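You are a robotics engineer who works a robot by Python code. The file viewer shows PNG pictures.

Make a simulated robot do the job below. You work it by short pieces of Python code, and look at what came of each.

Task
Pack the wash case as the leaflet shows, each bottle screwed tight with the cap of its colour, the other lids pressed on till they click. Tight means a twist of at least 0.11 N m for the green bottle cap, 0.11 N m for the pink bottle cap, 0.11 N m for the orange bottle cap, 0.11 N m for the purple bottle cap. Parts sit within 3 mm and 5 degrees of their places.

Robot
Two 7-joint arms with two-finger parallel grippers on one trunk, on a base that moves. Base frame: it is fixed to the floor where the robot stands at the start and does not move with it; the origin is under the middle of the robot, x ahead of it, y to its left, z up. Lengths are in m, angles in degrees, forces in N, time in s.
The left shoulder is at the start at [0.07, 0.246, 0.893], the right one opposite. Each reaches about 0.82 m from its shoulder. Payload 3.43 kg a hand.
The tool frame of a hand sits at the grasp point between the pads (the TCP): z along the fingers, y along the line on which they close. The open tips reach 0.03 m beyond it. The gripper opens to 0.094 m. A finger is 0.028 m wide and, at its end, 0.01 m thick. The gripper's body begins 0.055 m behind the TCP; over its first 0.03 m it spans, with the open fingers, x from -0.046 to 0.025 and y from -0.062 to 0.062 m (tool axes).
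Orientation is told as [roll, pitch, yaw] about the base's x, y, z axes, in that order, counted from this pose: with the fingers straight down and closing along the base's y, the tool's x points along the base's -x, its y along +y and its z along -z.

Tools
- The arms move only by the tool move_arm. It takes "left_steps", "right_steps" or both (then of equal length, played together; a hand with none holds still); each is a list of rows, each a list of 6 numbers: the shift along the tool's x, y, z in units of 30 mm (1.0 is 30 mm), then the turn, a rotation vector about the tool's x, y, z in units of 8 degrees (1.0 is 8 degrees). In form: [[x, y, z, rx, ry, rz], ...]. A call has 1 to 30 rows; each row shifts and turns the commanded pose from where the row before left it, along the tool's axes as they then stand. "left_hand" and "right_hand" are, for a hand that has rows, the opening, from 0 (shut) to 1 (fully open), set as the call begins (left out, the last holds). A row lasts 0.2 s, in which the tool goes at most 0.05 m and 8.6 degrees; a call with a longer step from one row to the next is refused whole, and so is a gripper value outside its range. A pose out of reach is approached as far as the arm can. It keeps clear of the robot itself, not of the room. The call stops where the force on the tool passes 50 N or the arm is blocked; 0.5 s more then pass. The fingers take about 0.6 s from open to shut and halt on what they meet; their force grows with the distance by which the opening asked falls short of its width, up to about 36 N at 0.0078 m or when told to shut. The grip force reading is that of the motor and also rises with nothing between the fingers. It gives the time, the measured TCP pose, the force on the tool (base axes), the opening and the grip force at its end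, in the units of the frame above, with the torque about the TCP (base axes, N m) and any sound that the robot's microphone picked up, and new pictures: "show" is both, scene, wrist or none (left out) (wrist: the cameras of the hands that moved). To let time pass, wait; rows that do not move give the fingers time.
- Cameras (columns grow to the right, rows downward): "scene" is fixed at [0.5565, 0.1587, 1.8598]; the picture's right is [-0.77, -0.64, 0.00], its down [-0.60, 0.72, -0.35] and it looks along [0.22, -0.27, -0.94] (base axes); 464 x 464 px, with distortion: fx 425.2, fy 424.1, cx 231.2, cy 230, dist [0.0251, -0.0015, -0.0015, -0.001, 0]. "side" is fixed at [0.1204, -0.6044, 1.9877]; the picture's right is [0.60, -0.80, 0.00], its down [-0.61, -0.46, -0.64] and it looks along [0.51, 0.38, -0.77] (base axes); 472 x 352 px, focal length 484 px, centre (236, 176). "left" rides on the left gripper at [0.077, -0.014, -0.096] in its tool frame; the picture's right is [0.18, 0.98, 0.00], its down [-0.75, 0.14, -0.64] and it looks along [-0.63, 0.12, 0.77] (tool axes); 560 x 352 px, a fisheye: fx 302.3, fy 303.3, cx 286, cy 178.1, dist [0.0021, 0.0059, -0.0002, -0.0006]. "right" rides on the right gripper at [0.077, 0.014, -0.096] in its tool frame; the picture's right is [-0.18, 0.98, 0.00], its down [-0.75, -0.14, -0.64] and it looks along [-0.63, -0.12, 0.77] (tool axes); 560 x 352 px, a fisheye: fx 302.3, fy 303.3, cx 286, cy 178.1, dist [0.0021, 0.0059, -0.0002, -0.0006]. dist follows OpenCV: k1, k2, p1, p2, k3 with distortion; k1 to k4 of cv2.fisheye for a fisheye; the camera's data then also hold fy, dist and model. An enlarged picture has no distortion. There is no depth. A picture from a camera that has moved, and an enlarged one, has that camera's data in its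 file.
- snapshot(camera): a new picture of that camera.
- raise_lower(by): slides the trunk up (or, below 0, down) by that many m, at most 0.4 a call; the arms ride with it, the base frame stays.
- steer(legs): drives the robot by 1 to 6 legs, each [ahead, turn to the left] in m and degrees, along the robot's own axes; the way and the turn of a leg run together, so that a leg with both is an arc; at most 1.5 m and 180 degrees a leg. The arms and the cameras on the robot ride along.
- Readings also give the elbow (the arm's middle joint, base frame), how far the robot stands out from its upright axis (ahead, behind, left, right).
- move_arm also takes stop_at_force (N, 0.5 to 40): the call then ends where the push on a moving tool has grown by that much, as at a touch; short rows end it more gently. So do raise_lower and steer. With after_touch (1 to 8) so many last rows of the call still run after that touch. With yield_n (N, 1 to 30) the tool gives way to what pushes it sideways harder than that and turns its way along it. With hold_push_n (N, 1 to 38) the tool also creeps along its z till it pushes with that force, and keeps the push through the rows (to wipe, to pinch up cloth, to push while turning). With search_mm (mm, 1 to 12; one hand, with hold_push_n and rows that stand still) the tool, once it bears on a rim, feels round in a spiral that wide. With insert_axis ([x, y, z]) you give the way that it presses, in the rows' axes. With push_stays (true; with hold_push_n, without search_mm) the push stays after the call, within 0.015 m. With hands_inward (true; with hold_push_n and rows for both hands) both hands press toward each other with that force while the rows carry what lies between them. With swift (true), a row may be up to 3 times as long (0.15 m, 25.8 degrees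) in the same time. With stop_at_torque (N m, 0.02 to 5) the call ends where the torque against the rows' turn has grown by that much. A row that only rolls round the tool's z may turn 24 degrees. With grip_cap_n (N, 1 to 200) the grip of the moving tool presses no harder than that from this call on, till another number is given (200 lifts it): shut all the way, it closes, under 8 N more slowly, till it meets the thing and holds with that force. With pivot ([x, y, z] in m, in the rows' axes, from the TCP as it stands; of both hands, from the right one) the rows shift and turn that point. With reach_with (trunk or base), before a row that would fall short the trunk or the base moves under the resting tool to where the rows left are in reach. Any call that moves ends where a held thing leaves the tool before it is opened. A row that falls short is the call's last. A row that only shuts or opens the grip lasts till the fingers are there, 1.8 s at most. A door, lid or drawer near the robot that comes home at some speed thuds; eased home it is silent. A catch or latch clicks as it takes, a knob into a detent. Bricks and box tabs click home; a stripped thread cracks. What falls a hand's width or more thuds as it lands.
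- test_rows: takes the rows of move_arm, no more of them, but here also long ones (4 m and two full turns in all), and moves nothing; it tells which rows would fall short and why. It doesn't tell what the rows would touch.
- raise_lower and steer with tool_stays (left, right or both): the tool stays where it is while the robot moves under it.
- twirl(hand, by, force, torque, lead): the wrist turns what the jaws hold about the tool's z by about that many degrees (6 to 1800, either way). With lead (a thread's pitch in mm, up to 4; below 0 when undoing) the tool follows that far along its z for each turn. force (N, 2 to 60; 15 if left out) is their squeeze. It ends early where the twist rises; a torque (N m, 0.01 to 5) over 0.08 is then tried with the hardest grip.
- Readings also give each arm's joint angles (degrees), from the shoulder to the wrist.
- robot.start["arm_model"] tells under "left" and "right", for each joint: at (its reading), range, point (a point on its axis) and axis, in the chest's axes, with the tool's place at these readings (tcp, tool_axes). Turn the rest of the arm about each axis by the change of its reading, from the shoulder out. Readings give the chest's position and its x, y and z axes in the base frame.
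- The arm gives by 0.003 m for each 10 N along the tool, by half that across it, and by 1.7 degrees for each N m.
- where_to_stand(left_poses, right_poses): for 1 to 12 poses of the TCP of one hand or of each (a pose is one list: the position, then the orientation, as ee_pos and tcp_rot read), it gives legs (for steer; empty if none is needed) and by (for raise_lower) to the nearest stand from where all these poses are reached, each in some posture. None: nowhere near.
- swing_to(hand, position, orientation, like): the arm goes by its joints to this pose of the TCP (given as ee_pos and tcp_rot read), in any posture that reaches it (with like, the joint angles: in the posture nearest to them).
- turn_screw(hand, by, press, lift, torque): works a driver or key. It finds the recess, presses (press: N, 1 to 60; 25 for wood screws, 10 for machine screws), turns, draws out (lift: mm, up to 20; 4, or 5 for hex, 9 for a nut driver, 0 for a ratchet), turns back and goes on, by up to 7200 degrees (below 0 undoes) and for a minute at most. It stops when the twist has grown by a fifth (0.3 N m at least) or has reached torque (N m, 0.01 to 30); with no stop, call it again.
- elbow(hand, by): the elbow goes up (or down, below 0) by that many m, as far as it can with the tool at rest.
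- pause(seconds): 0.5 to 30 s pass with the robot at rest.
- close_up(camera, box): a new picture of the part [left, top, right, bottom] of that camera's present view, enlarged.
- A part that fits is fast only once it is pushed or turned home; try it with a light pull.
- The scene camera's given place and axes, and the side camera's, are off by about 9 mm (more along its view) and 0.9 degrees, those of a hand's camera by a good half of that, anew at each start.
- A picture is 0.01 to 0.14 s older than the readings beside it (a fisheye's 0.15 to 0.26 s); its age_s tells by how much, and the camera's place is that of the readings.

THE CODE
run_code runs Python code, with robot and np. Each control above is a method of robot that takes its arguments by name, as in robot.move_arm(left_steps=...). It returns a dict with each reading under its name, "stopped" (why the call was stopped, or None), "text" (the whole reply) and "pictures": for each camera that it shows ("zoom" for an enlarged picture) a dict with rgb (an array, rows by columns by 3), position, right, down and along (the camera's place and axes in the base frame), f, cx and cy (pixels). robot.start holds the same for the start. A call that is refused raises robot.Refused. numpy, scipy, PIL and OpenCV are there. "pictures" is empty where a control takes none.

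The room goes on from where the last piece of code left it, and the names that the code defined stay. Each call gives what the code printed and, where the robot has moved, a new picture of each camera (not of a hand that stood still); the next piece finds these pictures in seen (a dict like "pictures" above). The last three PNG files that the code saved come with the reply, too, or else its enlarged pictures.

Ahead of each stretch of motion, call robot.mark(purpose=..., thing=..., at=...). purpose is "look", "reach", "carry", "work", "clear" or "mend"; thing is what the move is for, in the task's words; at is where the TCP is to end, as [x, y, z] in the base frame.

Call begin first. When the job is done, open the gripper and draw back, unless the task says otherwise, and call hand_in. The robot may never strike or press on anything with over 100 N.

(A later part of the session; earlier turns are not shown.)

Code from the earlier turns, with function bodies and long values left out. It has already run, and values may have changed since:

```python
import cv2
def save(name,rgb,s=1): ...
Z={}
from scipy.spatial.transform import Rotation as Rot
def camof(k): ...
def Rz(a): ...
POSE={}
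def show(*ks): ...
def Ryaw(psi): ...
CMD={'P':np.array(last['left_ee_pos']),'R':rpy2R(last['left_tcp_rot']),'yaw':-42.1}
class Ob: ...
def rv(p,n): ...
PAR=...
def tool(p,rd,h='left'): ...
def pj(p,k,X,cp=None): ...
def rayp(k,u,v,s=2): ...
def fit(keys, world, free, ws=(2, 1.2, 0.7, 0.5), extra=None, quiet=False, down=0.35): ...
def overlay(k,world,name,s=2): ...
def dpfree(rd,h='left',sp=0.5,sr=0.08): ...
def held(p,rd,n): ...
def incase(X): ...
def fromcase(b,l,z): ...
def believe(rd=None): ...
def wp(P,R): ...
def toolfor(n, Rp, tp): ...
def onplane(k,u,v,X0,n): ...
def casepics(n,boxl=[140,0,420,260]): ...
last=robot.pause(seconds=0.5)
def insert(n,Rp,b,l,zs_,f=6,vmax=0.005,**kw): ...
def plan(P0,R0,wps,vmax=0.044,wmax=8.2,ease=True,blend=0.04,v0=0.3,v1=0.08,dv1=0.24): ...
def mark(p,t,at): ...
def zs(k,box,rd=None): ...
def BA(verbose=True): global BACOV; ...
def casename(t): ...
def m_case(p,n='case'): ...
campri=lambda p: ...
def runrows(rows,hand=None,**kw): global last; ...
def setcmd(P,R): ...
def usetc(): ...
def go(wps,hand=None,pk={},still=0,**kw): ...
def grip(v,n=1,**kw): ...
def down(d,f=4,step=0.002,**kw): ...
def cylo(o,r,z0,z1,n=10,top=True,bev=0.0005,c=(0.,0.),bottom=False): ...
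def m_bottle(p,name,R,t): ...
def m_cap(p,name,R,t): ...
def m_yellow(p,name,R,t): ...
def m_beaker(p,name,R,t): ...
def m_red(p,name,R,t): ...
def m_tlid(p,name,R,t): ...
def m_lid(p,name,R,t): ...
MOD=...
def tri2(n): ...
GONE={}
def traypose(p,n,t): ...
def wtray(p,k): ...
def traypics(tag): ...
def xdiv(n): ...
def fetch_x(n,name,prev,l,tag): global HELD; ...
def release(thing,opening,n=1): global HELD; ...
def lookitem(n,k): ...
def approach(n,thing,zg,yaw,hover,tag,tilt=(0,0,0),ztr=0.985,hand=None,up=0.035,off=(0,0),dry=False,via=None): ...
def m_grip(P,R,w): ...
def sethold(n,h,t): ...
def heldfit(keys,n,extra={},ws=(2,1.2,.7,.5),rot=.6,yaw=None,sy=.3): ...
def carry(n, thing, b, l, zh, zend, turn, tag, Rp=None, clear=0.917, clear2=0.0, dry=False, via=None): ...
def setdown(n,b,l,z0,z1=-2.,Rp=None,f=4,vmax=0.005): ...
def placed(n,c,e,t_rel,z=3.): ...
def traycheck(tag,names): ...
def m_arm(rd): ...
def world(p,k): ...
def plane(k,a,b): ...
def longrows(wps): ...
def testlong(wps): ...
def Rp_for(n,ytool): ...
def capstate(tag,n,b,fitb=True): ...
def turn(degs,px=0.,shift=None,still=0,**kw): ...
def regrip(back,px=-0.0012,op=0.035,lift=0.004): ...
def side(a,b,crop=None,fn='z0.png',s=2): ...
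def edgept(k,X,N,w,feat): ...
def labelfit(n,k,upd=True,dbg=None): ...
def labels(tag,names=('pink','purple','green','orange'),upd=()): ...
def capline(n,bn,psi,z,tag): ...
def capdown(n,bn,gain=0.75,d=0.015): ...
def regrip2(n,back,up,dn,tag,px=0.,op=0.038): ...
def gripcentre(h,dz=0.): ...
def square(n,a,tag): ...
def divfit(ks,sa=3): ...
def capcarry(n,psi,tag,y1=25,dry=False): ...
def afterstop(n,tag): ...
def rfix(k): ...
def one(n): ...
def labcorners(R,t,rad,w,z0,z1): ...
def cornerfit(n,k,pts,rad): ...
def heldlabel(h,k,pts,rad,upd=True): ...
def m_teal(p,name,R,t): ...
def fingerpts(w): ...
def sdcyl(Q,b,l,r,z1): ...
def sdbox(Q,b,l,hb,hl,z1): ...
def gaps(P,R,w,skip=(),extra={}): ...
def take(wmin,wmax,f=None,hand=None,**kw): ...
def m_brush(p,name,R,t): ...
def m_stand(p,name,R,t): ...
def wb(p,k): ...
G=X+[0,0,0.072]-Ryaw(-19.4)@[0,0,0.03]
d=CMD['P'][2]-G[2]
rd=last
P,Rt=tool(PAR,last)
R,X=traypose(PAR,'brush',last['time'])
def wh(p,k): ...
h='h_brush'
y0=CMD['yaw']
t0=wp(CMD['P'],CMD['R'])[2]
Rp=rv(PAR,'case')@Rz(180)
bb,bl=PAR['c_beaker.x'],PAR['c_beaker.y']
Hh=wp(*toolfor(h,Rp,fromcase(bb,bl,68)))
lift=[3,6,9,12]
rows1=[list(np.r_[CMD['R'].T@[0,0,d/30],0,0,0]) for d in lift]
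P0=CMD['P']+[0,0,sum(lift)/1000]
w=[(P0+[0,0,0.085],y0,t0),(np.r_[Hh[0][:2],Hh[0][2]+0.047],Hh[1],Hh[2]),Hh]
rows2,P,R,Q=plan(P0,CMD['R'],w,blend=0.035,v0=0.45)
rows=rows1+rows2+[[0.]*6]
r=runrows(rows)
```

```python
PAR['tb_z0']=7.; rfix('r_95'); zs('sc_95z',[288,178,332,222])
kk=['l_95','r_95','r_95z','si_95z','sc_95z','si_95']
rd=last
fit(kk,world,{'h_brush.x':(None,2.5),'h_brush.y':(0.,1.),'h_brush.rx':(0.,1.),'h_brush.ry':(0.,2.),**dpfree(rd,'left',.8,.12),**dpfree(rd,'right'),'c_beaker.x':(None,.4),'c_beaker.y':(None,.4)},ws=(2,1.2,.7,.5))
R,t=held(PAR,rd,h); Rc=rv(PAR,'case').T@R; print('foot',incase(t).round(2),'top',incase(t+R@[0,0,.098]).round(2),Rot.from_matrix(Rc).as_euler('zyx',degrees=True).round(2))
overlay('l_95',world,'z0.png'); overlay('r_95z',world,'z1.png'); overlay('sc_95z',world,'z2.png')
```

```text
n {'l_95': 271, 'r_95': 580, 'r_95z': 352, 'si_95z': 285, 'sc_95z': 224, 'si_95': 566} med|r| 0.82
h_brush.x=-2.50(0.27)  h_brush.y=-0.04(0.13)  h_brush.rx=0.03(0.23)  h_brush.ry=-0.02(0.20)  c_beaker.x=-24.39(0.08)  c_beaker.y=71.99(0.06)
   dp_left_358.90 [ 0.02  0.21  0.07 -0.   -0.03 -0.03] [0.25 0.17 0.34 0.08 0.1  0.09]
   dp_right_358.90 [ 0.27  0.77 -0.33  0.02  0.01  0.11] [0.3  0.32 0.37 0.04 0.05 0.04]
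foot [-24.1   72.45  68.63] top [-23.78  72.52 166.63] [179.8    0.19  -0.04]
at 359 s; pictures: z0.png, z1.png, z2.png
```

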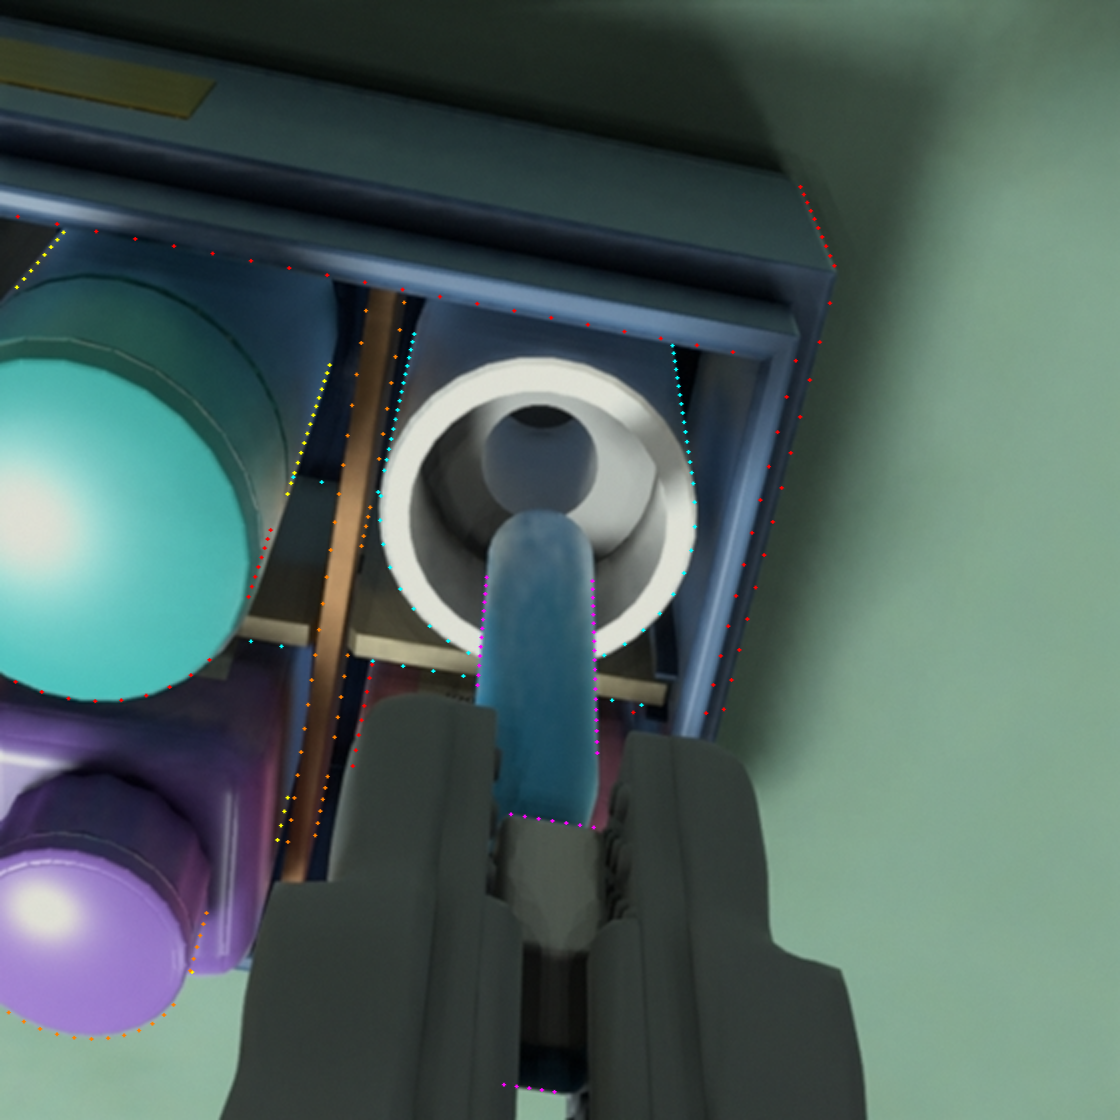

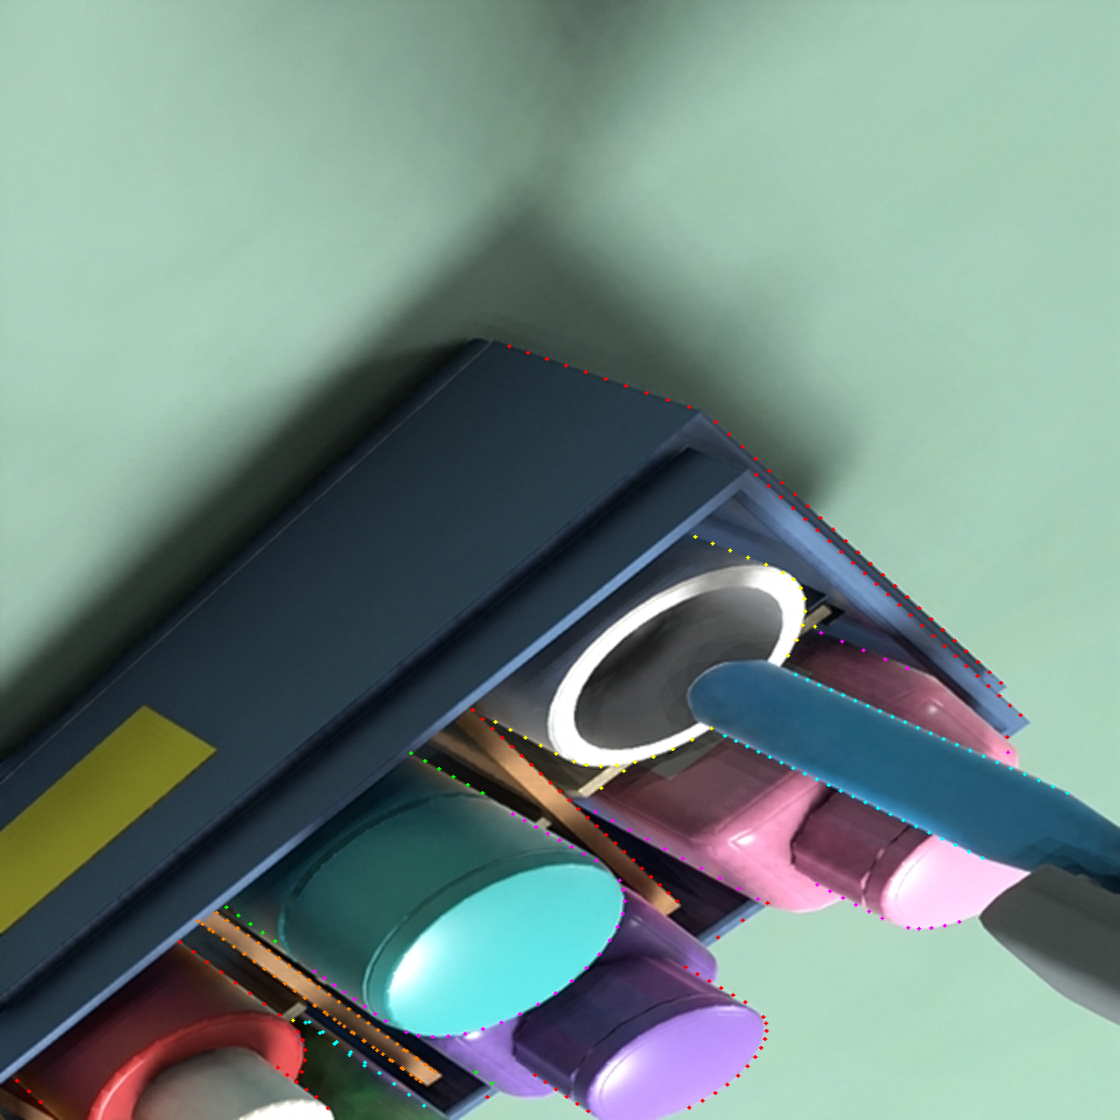

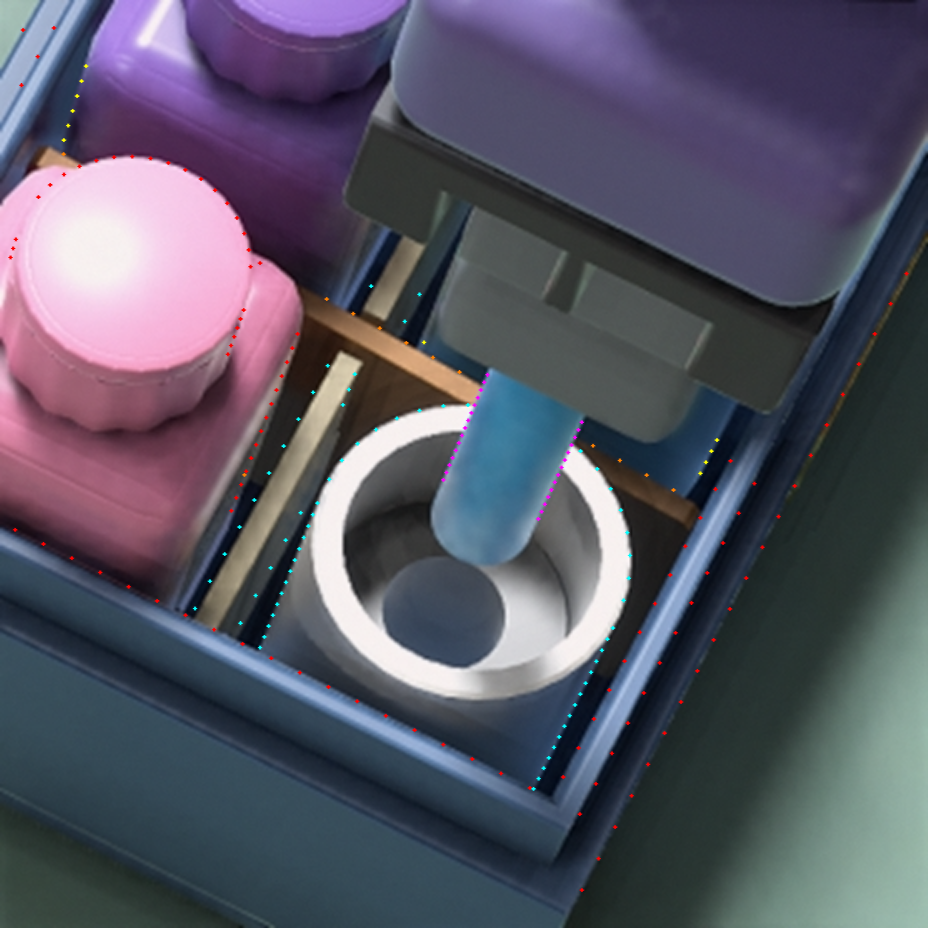

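```python
believe(); bb,bl=PAR['c_beaker.x'],PAR['c_beaker.y']
print(gaps(*toolfor(h,Rp,fromcase(bb,bl,2)),0.022))
mark('carry','toothbrush',toolfor(h,Rp,fromcase(bb,bl,4))[0])
r=insert(h,Rp,bb,bl,(62,50,14),f=3,vmax=0.005,still=1)
ks=casepics('96',[200,10,370,200]); zs('sc_96z',[288,178,332,222]); zs('si_96z',[236,232,284,280]); rd=last
fit(['l_96','r_96','si_96z','sc_96z'],world,{'h_brush.x':(None,.3),'h_brush.ry':(None,.5),**dpfree(rd,'left',.8,.12),**dpfree(rd,'right'),'c_beaker.x':(None,.6),'c_beaker.y':(None,.6)},ws=(2,1.2,.7,.5))
R,t=held(PAR,rd,h); Rc=rv(PAR,'case').T@R; print('foot',incase(t).round(2),'top',incase(t+R@[0,0,.098]).round(2),Rot.from_matrix(Rc).as_euler('zyx',degrees=True).round(2))
overlay('l_96',world,'z0.png'); overlay('r_96',world,'z1.png')
```

```text
[(np.float64(10.3), 'beaker'), (np.float64(11.2), 'tealhead'), (np.float64(12.7), 'teal')]
t 362.2 stop None | pos [0.6594, -0.2762, 0.9163] rot [0.0, 0.0, 10.3] F [0.7, 0.5, -0.1] M [0.0, -0.01, -0.01] w 0.0092 g 36.2 
   q [134.8, -12.0, 3.9, 101.0, 20.4, -38.7, 64.9] elbow [0.5173, -0.1266, 1.3689] chest [0.1746, -0.0673, 1.192]
   >> left joints allow a turn about the tool's z of: [300.0, -30.0]
   vs TC mm [ 2.  -0.3 -0.9] deg [-0.05  0.07  0.16]
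   vs aim mm [ 1.3 -0.8 -1.3]
n {'l_96': 144, 'r_96': 514, 'si_96z': 169, 'sc_96z': 123} med|r| 0.78
h_brush.x=-2.51(0.28)  h_brush.ry=-0.00(0.20)  c_beaker.x=-24.50(0.10)  c_beaker.y=71.91(0.09)
   dp_left_362.20 [-1.    0.79  0.3   0.01  0.02 -0.01] [0.23 0.14 0.36 0.1  0.11 0.11]
   dp_right_362.20 [ 0.26  0.62 -0.32  0.03  0.02  0.11] [0.35 0.37 0.39 0.05 0.05 0.05]
foot [-24.16  71.93  12.96] top [-24.12  71.97 110.96] [-179.67    0.03   -0.02]
at 362 s; pictures: scene, left, side, z0.png, z1.png
```

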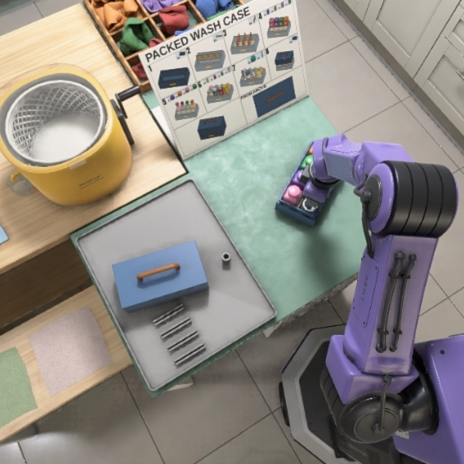

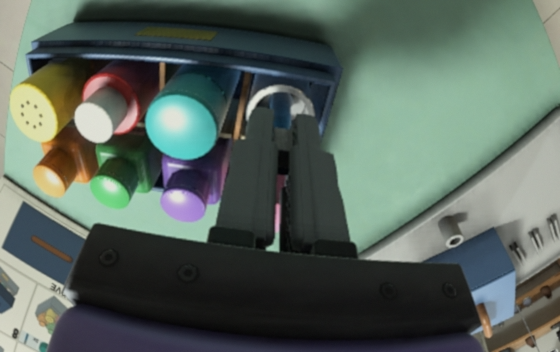

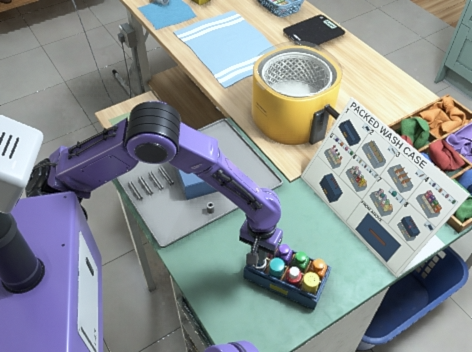

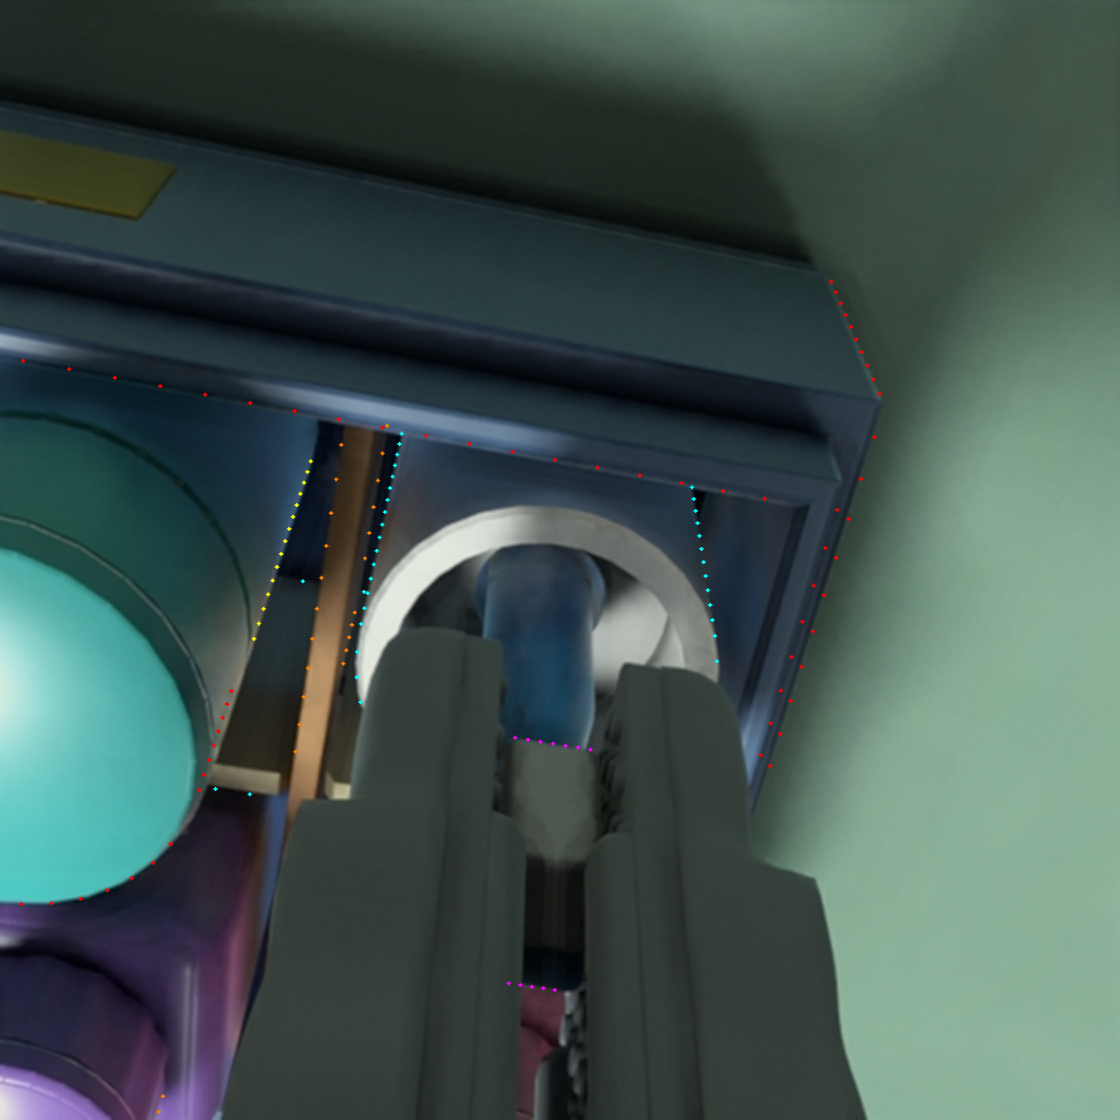

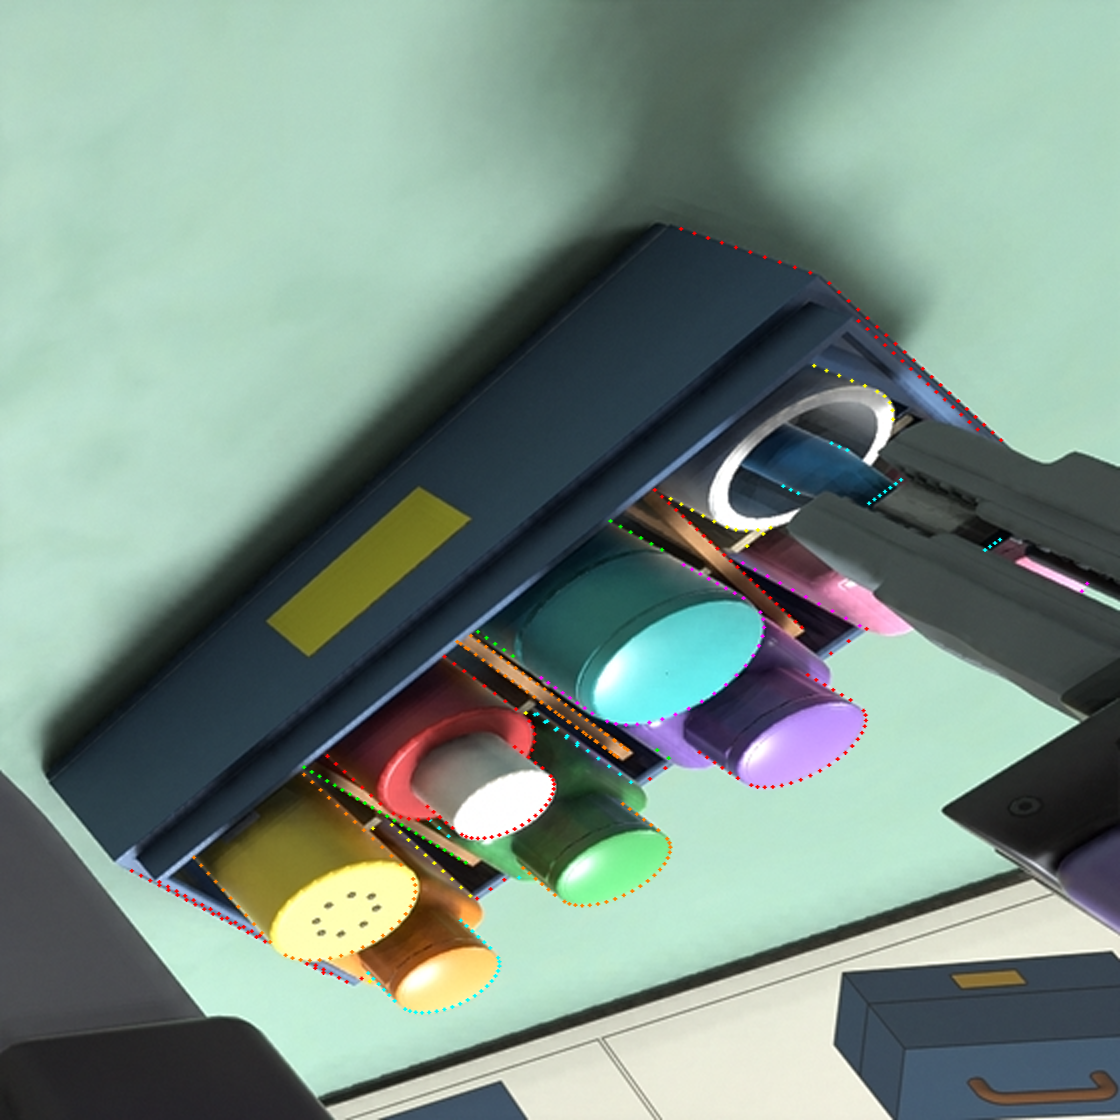

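```python
usetc(); r=down(0.015,f=3,step=0.002)
ks=casepics('97',[200,10,370,200]); zs('sc_97z',[288,178,332,222]); zs('si_97z',[236,232,284,280]); rd=last
fit(['l_97','r_97','si_97z','sc_97z'],world,{'h_brush.x':(None,.3),'h_brush.ry':(None,.5),**dpfree(rd,'left',.8,.12),**dpfree(rd,'right'),'c_beaker.x':(None,.6),'c_beaker.y':(None,.6)},ws=(2,1.2,.7,.5))
R,t=held(PAR,rd,h); Rc=rv(PAR,'case').T@R; cB=incase(t); eB=Rot.from_matrix(Rc).as_euler('zyx',degrees=True); print('foot',cB.round(2),'top',incase(t+R@[0,0,.098]).round(2),eB.round(2))
overlay('l_97',world,'z0.png')
# the case lid, for the next step
traycheck('97',[])
```

```text
t 363.8 stop stopped in row 6 (left hand): the force on the tool changed by as much as was asked; the commanded pose now lies on the row's line, as far along as the tool got | pos [0.6584, -0.2767, 0.9119] rot [0.1, 0.0, 10.3] F [0.2, -0.2, 0.4] M [0.02, 0.02, 0.0] w 0.0092 g 36.0 
   q [133.9, -12.1, 3.8, 100.6, 20.3, -38.2, 64.8] elbow [0.5178, -0.1259, 1.3673] chest [0.1747, -0.0673, 1.192]
   >> left joints allow a turn about the tool's z of: [300.0, -30.0]
   >> stopped in row 6 (left hand): the force on the tool changed by as much as was asked; the commanded pose now lies on the row's line, as far along as the tool got
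   vs TC mm [ 0.3 -0.7  6.3] deg [0.05 0.07 0.13]
n {'l_97': 139, 'r_97': 505, 'si_97z': 161, 'sc_97z': 118} med|r| 0.78
h_brush.x=-2.51(0.28)  h_brush.ry=0.00(0.20)  c_beaker.x=-24.52(0.10)  c_beaker.y=71.82(0.09)
   dp_left_363.80 [-0.35  0.26 -0.17 -0.01  0.   -0.02] [0.23 0.14 0.28 0.09 0.11 0.11]
   dp_right_363.80 [ 0.06  0.71 -0.17  0.06  0.01  0.13] [0.34 0.37 0.39 0.05 0.05 0.04]
foot [-24.64  71.12   8.08] top [-24.64  71.02 106.08] [-179.69   -0.      0.06]
at 364 s; pictures: scene, left, side, z0.png, z2.png
```

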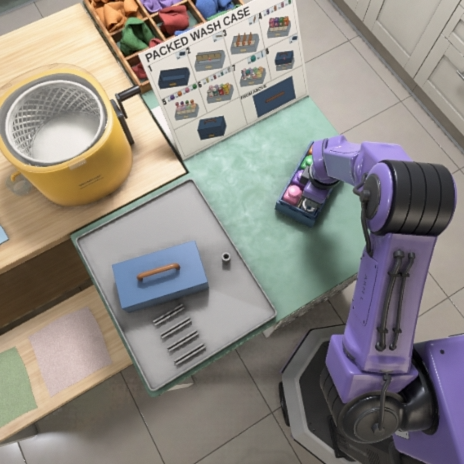

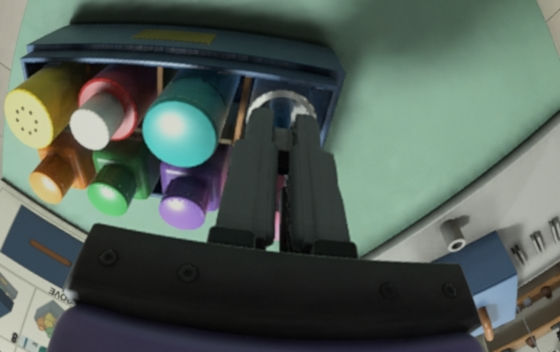

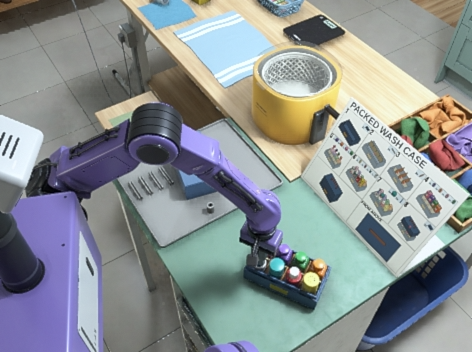

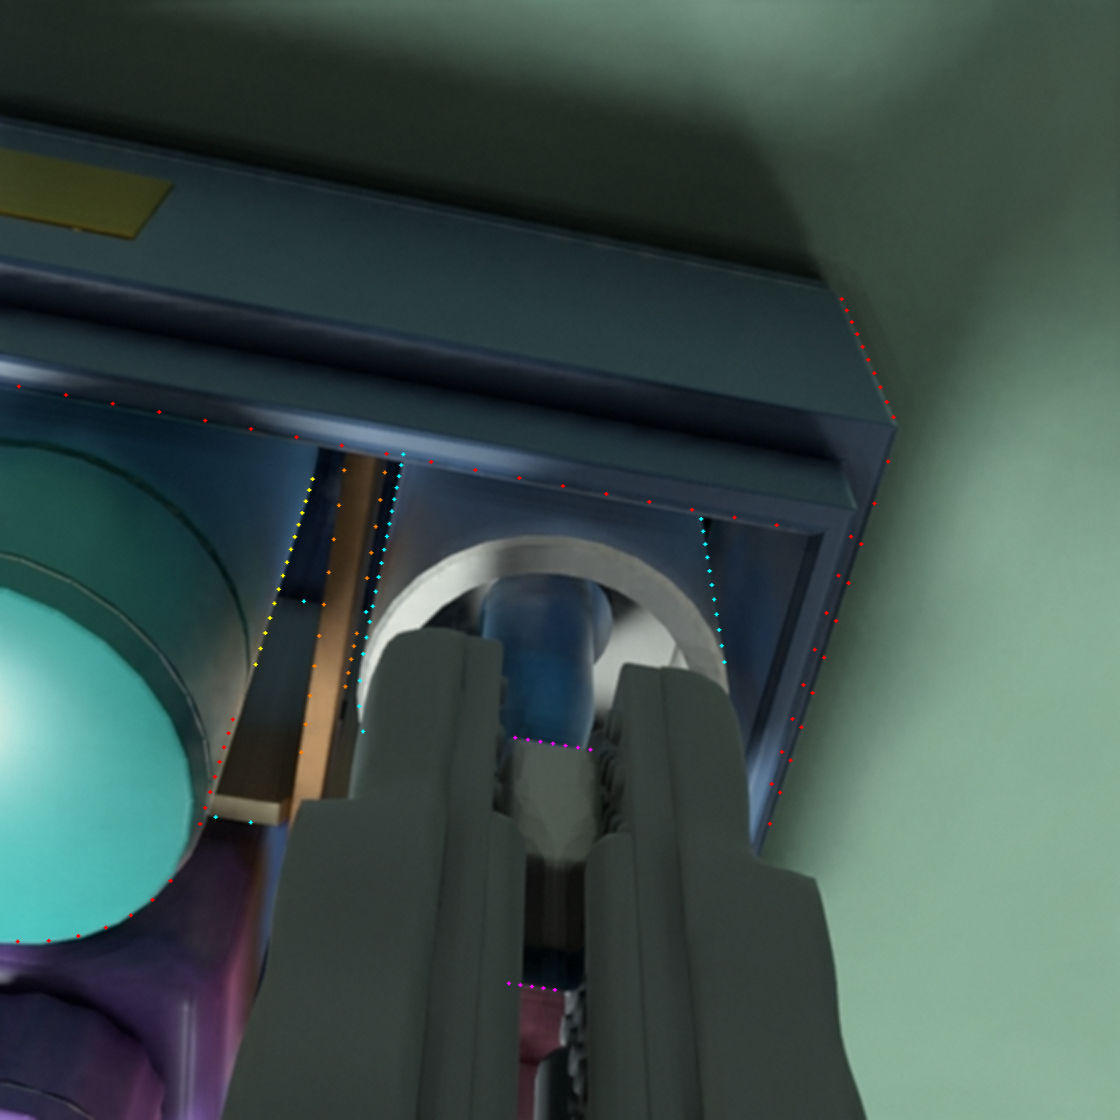

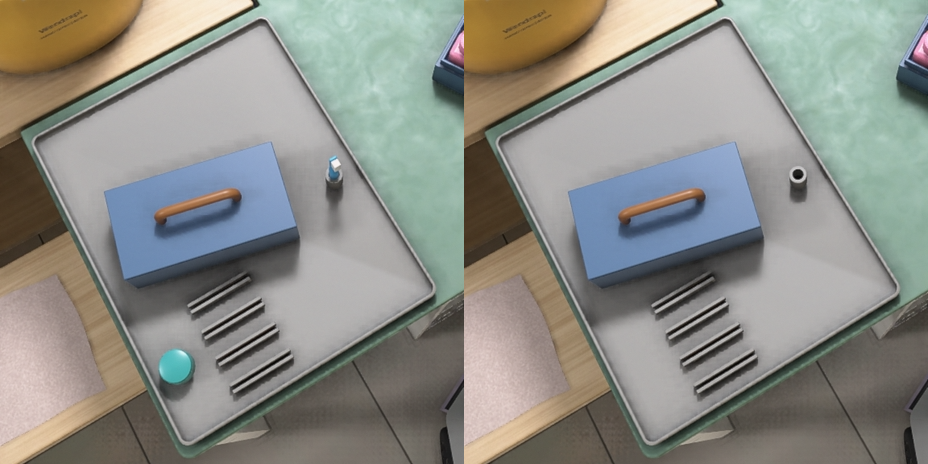

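```python
def wallz(k,u,v,c,r):
    o,d=rayp(k,u,v); oc=incase(o); dc=rv(PAR,'case').T@d; a=dc[:2]@dc[:2]; q=oc[:2]-c; b=2*q@dc[:2]; cc=q@q-r*r; s=(-b+np.sqrt(b*b-4*a*cc))/2/a; return oc+dc*s
c=np.array([-24.39,71.99])
print('hole top far',wallz('l_95',540,516,c,7.4),'bottom far',wallz('l_95',542,427,c,7.4))
# foot tip: project model axis
R,t=held(PAR,POSE['r_95z'],h)
for k in('r_95z','si_95z','sc_95z'):
    im=cv2.resize(Z[k]['rgb'],None,fx=2,fy=2,interpolation=cv2.INTER_CUBIC)
    for z,rr,col in((0,4,(255,0,0)),(6,6,(255,255,0))):
        X=t+np.array([[rr*np.cos(a),rr*np.sin(a),z] for a in np.linspace(0,6.28,24)])/1000@R.T
        for u,v in pj(PAR,k,X)[0]*2: cv2.circle(im,(int(u),int(v)),1,col,-1)
    if k=='r_95z': save('z0.png',im[560:860,600:900],3)
zs('sc_lid',[100,225,220,325]); zs('si_lid',[150,130,240,215]); save('z1.png',Z['sc_lid']['rgb'],2); save('z2.png',Z['si_lid']['rgb'],2)
print({k:round(v,2) for k,v in PAR.items() if k.startswith('t_lid') or k in('lB','lL','lH','Bo','Lo','Hr','Bl','Ll','Hl','Bi','Li')})
```

```text
hole top far [-17.0983  73.2515  41.8514] bottom far [-17.0822  73.1544   8.0276]
{'Bo': 50.12, 'Lo': 98.07, 'Hr': 59.82, 'Bl': 54.45, 'Ll': 102.23, 'Hl': 49.2, 'Bi': 46.36, 'Li': 94.11, 'lB': 54.34, 'lL': 102.35, 'lH': 69.13, 't_lid.x': 833.18, 't_lid.y': 95.16, 't_lid.a': -33.36}
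at 364 s; pictures: z0.png, z1.png, z2.png
```

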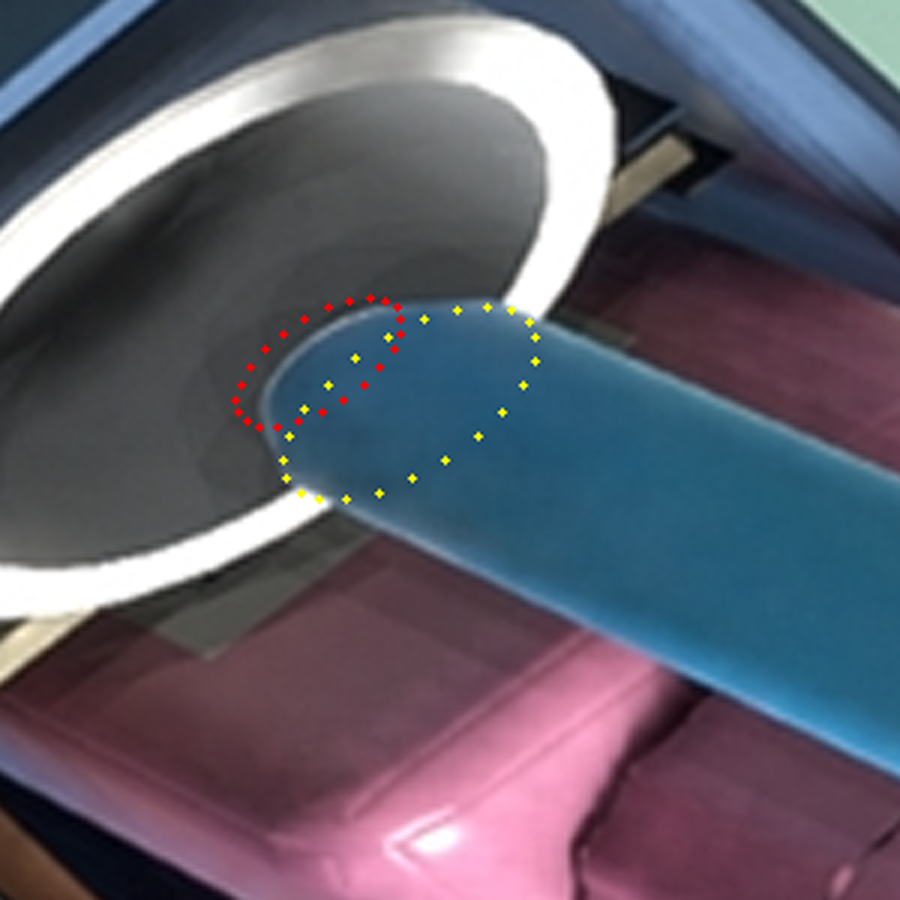

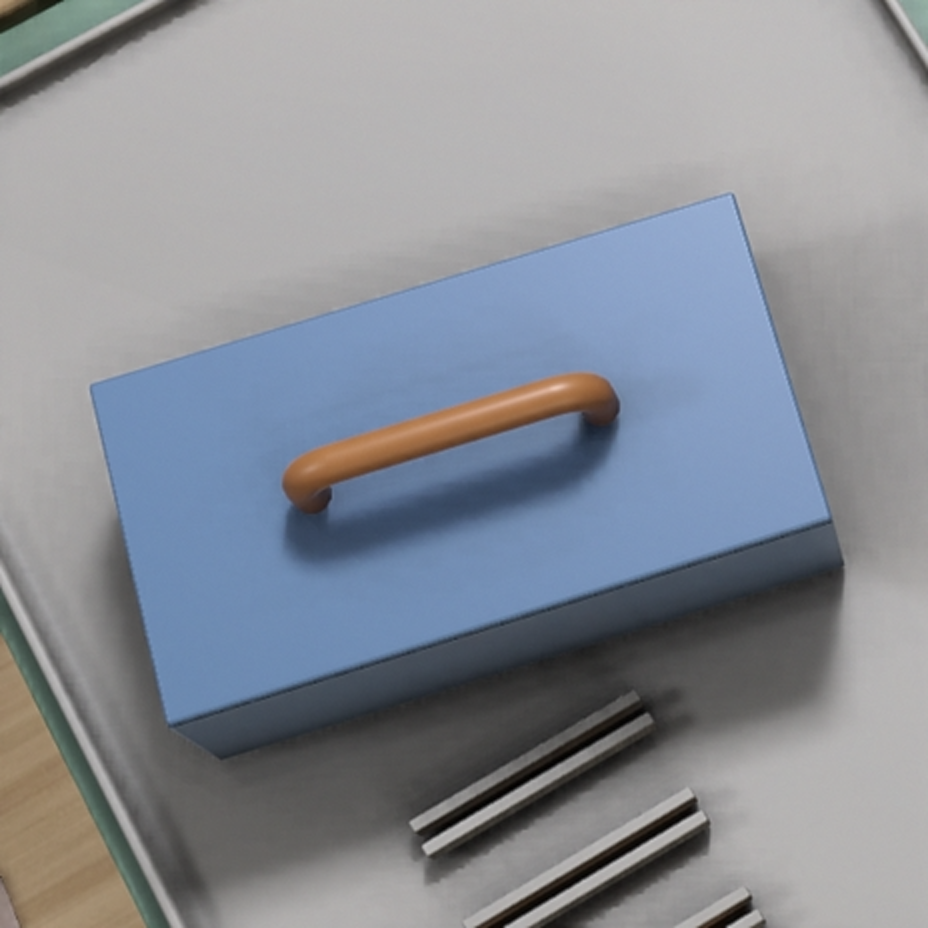

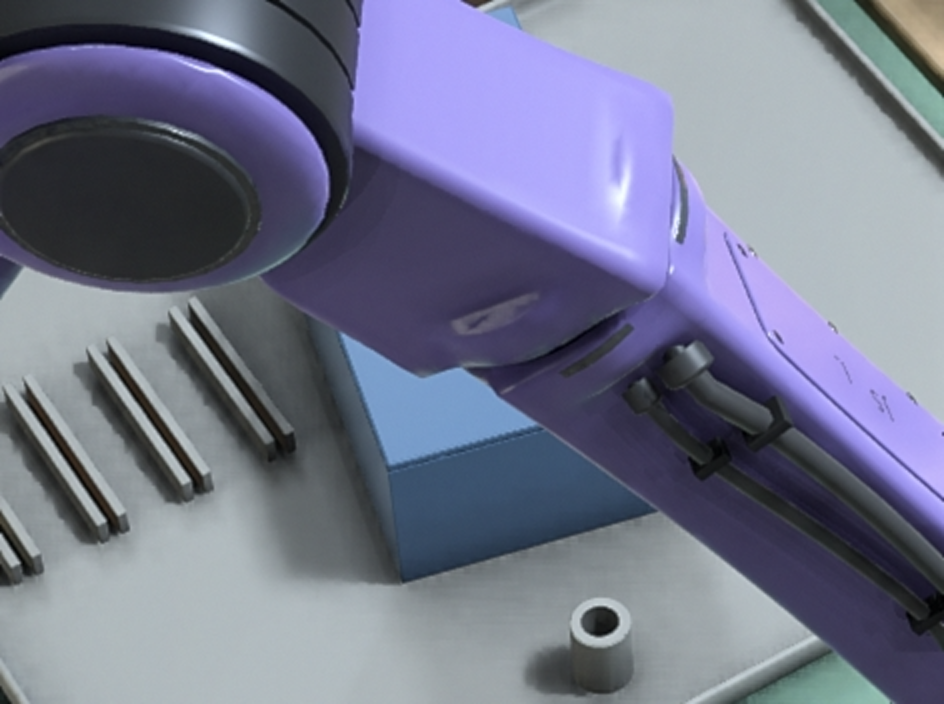

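```python
def m_lid2(p,name,R,t):
    o=Ob(name,R,t); B,L,H=p['lB']/1000,p['lL']/1000,p['lH']/1000; hz,hr=H+p['lhz']/1000,p['lhr']/1000
    o.rect(B,L,H,24,44).rect(B,L,0,24,44).box((-B,-L,0),(B,L,H))
    for sx in(1,-1):
        for sy in(1,-1): o.seg((sx*B,sy*L,0.002),(sx*B,sy*L,H),16)
    o.box((-hr,-.054,hz-hr),(hr,.054,hz+hr))
    for s in(1,-1): o.box((-hr,s*.040,H),(hr,s*.054,hz))
    return o
def wl(p,k): rd=POSE[k]; return [m_grip(*tool(p,rd),rd['left_width']),m_lid(p,'lid',*traypose(p,'lid',rd['time']))]+(m_arm(rd) if camof(k)!='left' else [])
fit(['sc_lid','si_lid','l_76t','si_tb'],wl,{'t_lid.x':(None,2.),'t_lid.y':(None,2.),'t_lid.a':(None,1.),'lB':(None,.2),'lL':(None,.2),'lH':(None,.4)},ws=(2,1.2,.7,.5))
RL,XL=traypose(PAR,'lid',last['time']); print(XL,np.degrees(np.arctan2(RL[1,0],RL[0,0])))
def inlid(X): return RL.T@(X-XL)*1000
# handle: silhouette rays cut with the lid's middle plane
for k,uv in(('sc_lid',(445,405)),('sc_lid',(455,450)),('sc_lid',(283,485)),('sc_lid',(620,405)),('l_76t',(536,878)),('l_76t',(603,864))):
    o,d=rayp(k,*uv); print(k,uv,inlid(onplane(k,*uv,XL,RL[:,0])).round(1),(RL.T@d).round(2))
save('z1.png',seen['scene']['rgb'] if False else Z['l_93']['rgb'],1); overlay('sc_lid',wl,'z0.png')
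aL=np.degrees(np.arctan2(RL[1,0],RL[0,0])); usetc()
for y1,y2 in((aL+90,PAR['case.a']+90),(aL-90,PAR['case.a']-90)):
    P0=CMD['P']; y0=CMD['yaw']; G=XL+[0,0,0.100]; C=fromcase(0,0,49+100)
    w=[(P0+[0,0,.08],y0),(G+[0,0,.08],y1),(G,y1),(G+[0,0,.14],y1),(C+[0,0,.09],y2),(C,y2)]
    plan.yaw=y0; rows,P,R,Q=plan(CMD['P'],CMD['R'],w,vmax=0.12,wmax=24,ease=False); print(y1,y2,len(rows),robot.test_rows(left_steps=rows)['text'])
```

```text
n {'sc_lid': 173, 'si_lid': 10, 'l_76t': 74, 'si_tb': 9} med|r| 0.29
t_lid.x=833.14(0.07)  t_lid.y=95.18(0.09)  t_lid.a=-33.36(0.05)  lB=54.37(0.09)  lL=102.30(0.08)  lH=69.28(0.14)
[0.8311 0.0962 0.8053] -33.21423431940415
sc_lid (445, 405) [ -0.   -4.8 120.9] [ 0.28  0.09 -0.95]
sc_lid (455, 450) [ 0.   0.5 71.9] [ 0.27  0.09 -0.96]
sc_lid (283, 485) [-0.  49.8 90.2] [ 0.27  0.14 -0.95]
sc_lid (620, 405) [ -0.  -50.5  66. ] [ 0.27  0.04 -0.96]
l_76t (536, 878) [-0.  16.6 53.6] [-0.08  0.96 -0.25]
l_76t (603, 864) [  0.  -92.8  82.1] [-0.1   0.96 -0.25]
56.78576568059585 100.03565069770437 10 every row is in reach
-123.21423431940414 -79.96434930229563 12 every row is in reach
at 364 s; pictures: scene, side, z1.png, z0.png
```

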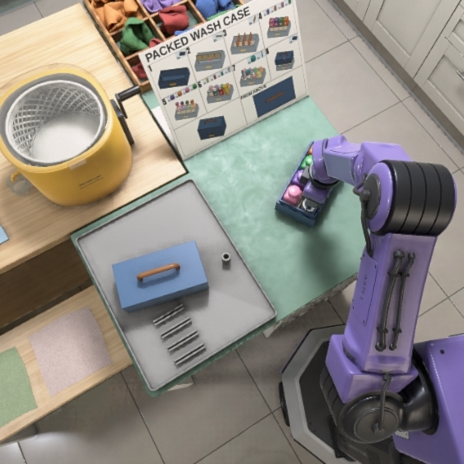

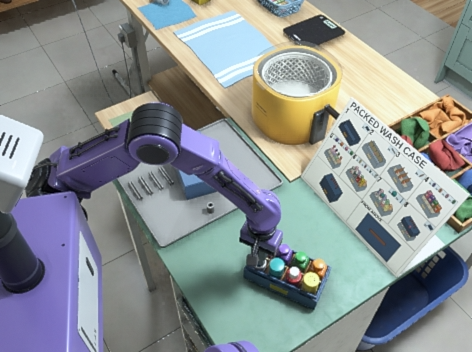

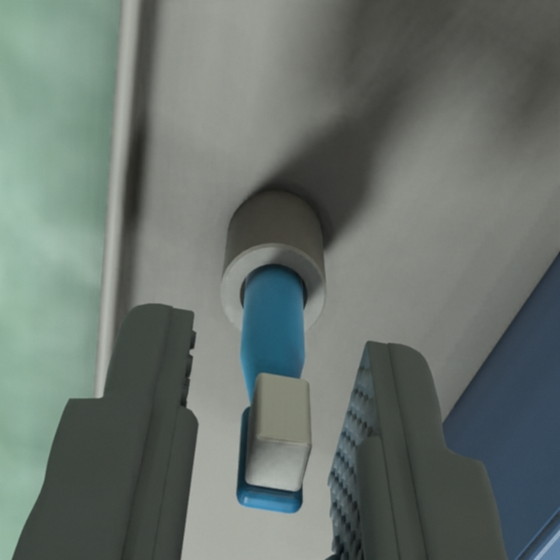

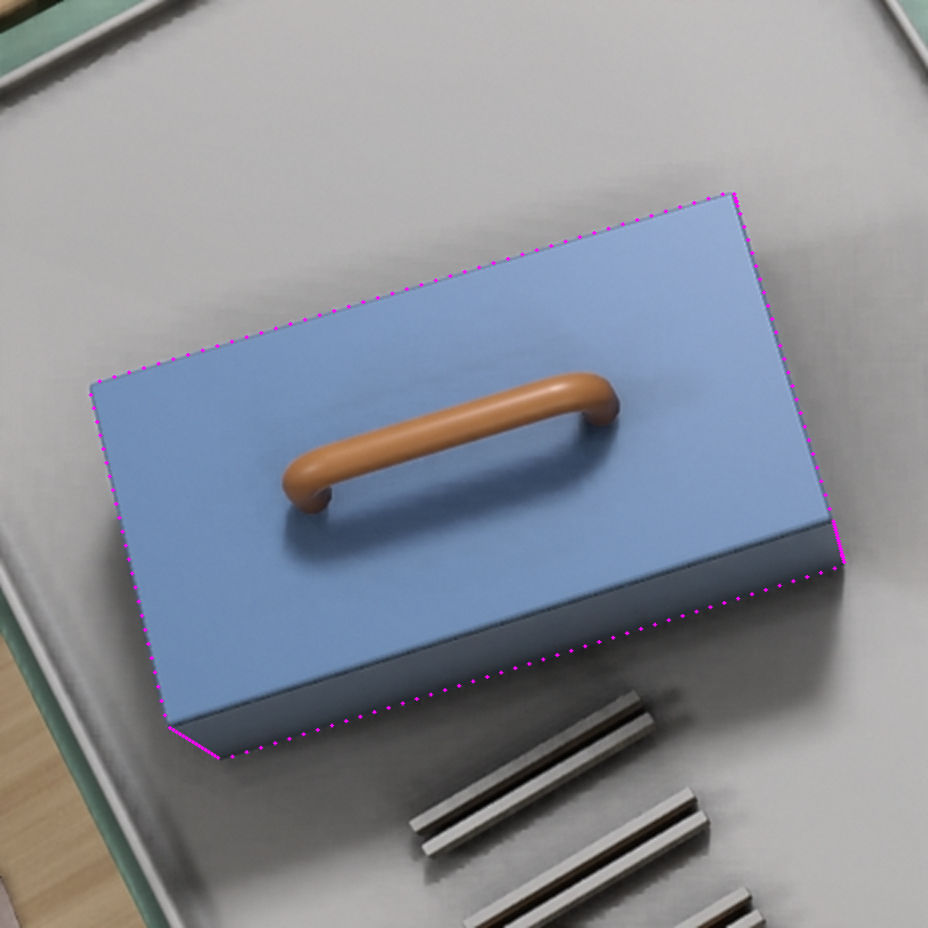

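```python
PAR.update({'lhz':27.,'lhr':6.8}); MOD['lid']=m_lid2
print(gaps(*tool(PAR,last),0.028,extra={'teallid':(-24.2,22.7,19.1,89)}))
t_rel=release('toothbrush',0.028); placed('brush',cB,eB,t_rel,z=8.)
zs('l_98r',[200,10,370,200])
approach('lid','case lid',0.0693+0.0015,aL+90,0.048,'98',ztr=0.995)
save('z1.png',Z['l_98r']['rgb'],2); save('z2.png',Z['r_98a']['rgb'],2)
```

```text
[(np.float64(4.7), 'teallid'), (np.float64(7.3), 'tealhead'), (np.float64(16.3), 'beaker')]
t 364.4 stop None | pos [0.6583, -0.2769, 0.9117] rot [0.1, 0.0, 10.3] F [0.0, 0.3, -0.3] M [0.01, -0.01, -0.03] w 0.0281 g 0.1 
   q [133.9, -12.1, 3.8, 100.6, 20.3, -38.1, 64.8] elbow [0.5178, -0.1259, 1.3673] chest [0.1746, -0.0673, 1.192]
   >> left joints allow a turn about the tool's z of: [300.0, -30.0]
   vs TC mm [-0.1 -0.2 -0.2] deg [0.04 0.06 0.11]
t 368.0 stop None | pos [0.8315, 0.0953, 0.9532] rot [0.0, 0.0, 56.6] F [0.4, 0.3, -0.5] M [-0.02, -0.01, -0.02] w 0.0281 g 0.0 
   q [145.4, 24.4, -39.3, 101.4, 20.4, -43.9, 58.1] elbow [0.6067, 0.0587, 1.3897] chest [0.1747, -0.0671, 1.192]
   >> left joints allow a turn about the tool's z of: [270.0, -140.0]
   vs TC mm [ 0.4 -0.9 -0.9] deg [-0.   -0.   -0.19]
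   vs aim mm [ 0.4 -0.9 -0.9]
n {'l_98': 57} med|r| 0.53
t_lid.x=831.58(0.40)  t_lid.y=94.97(0.41)
   dp_left_368.00 [ 0.   0.   0.1  0.  -0.   0. ] [0.01 0.01 0.48 0.01 0.01 0.01]
   moved by [-1.5684 -0.2082]
at 368 s; pictures: scene, left, side, z0.png, z1.png, z2.png
```

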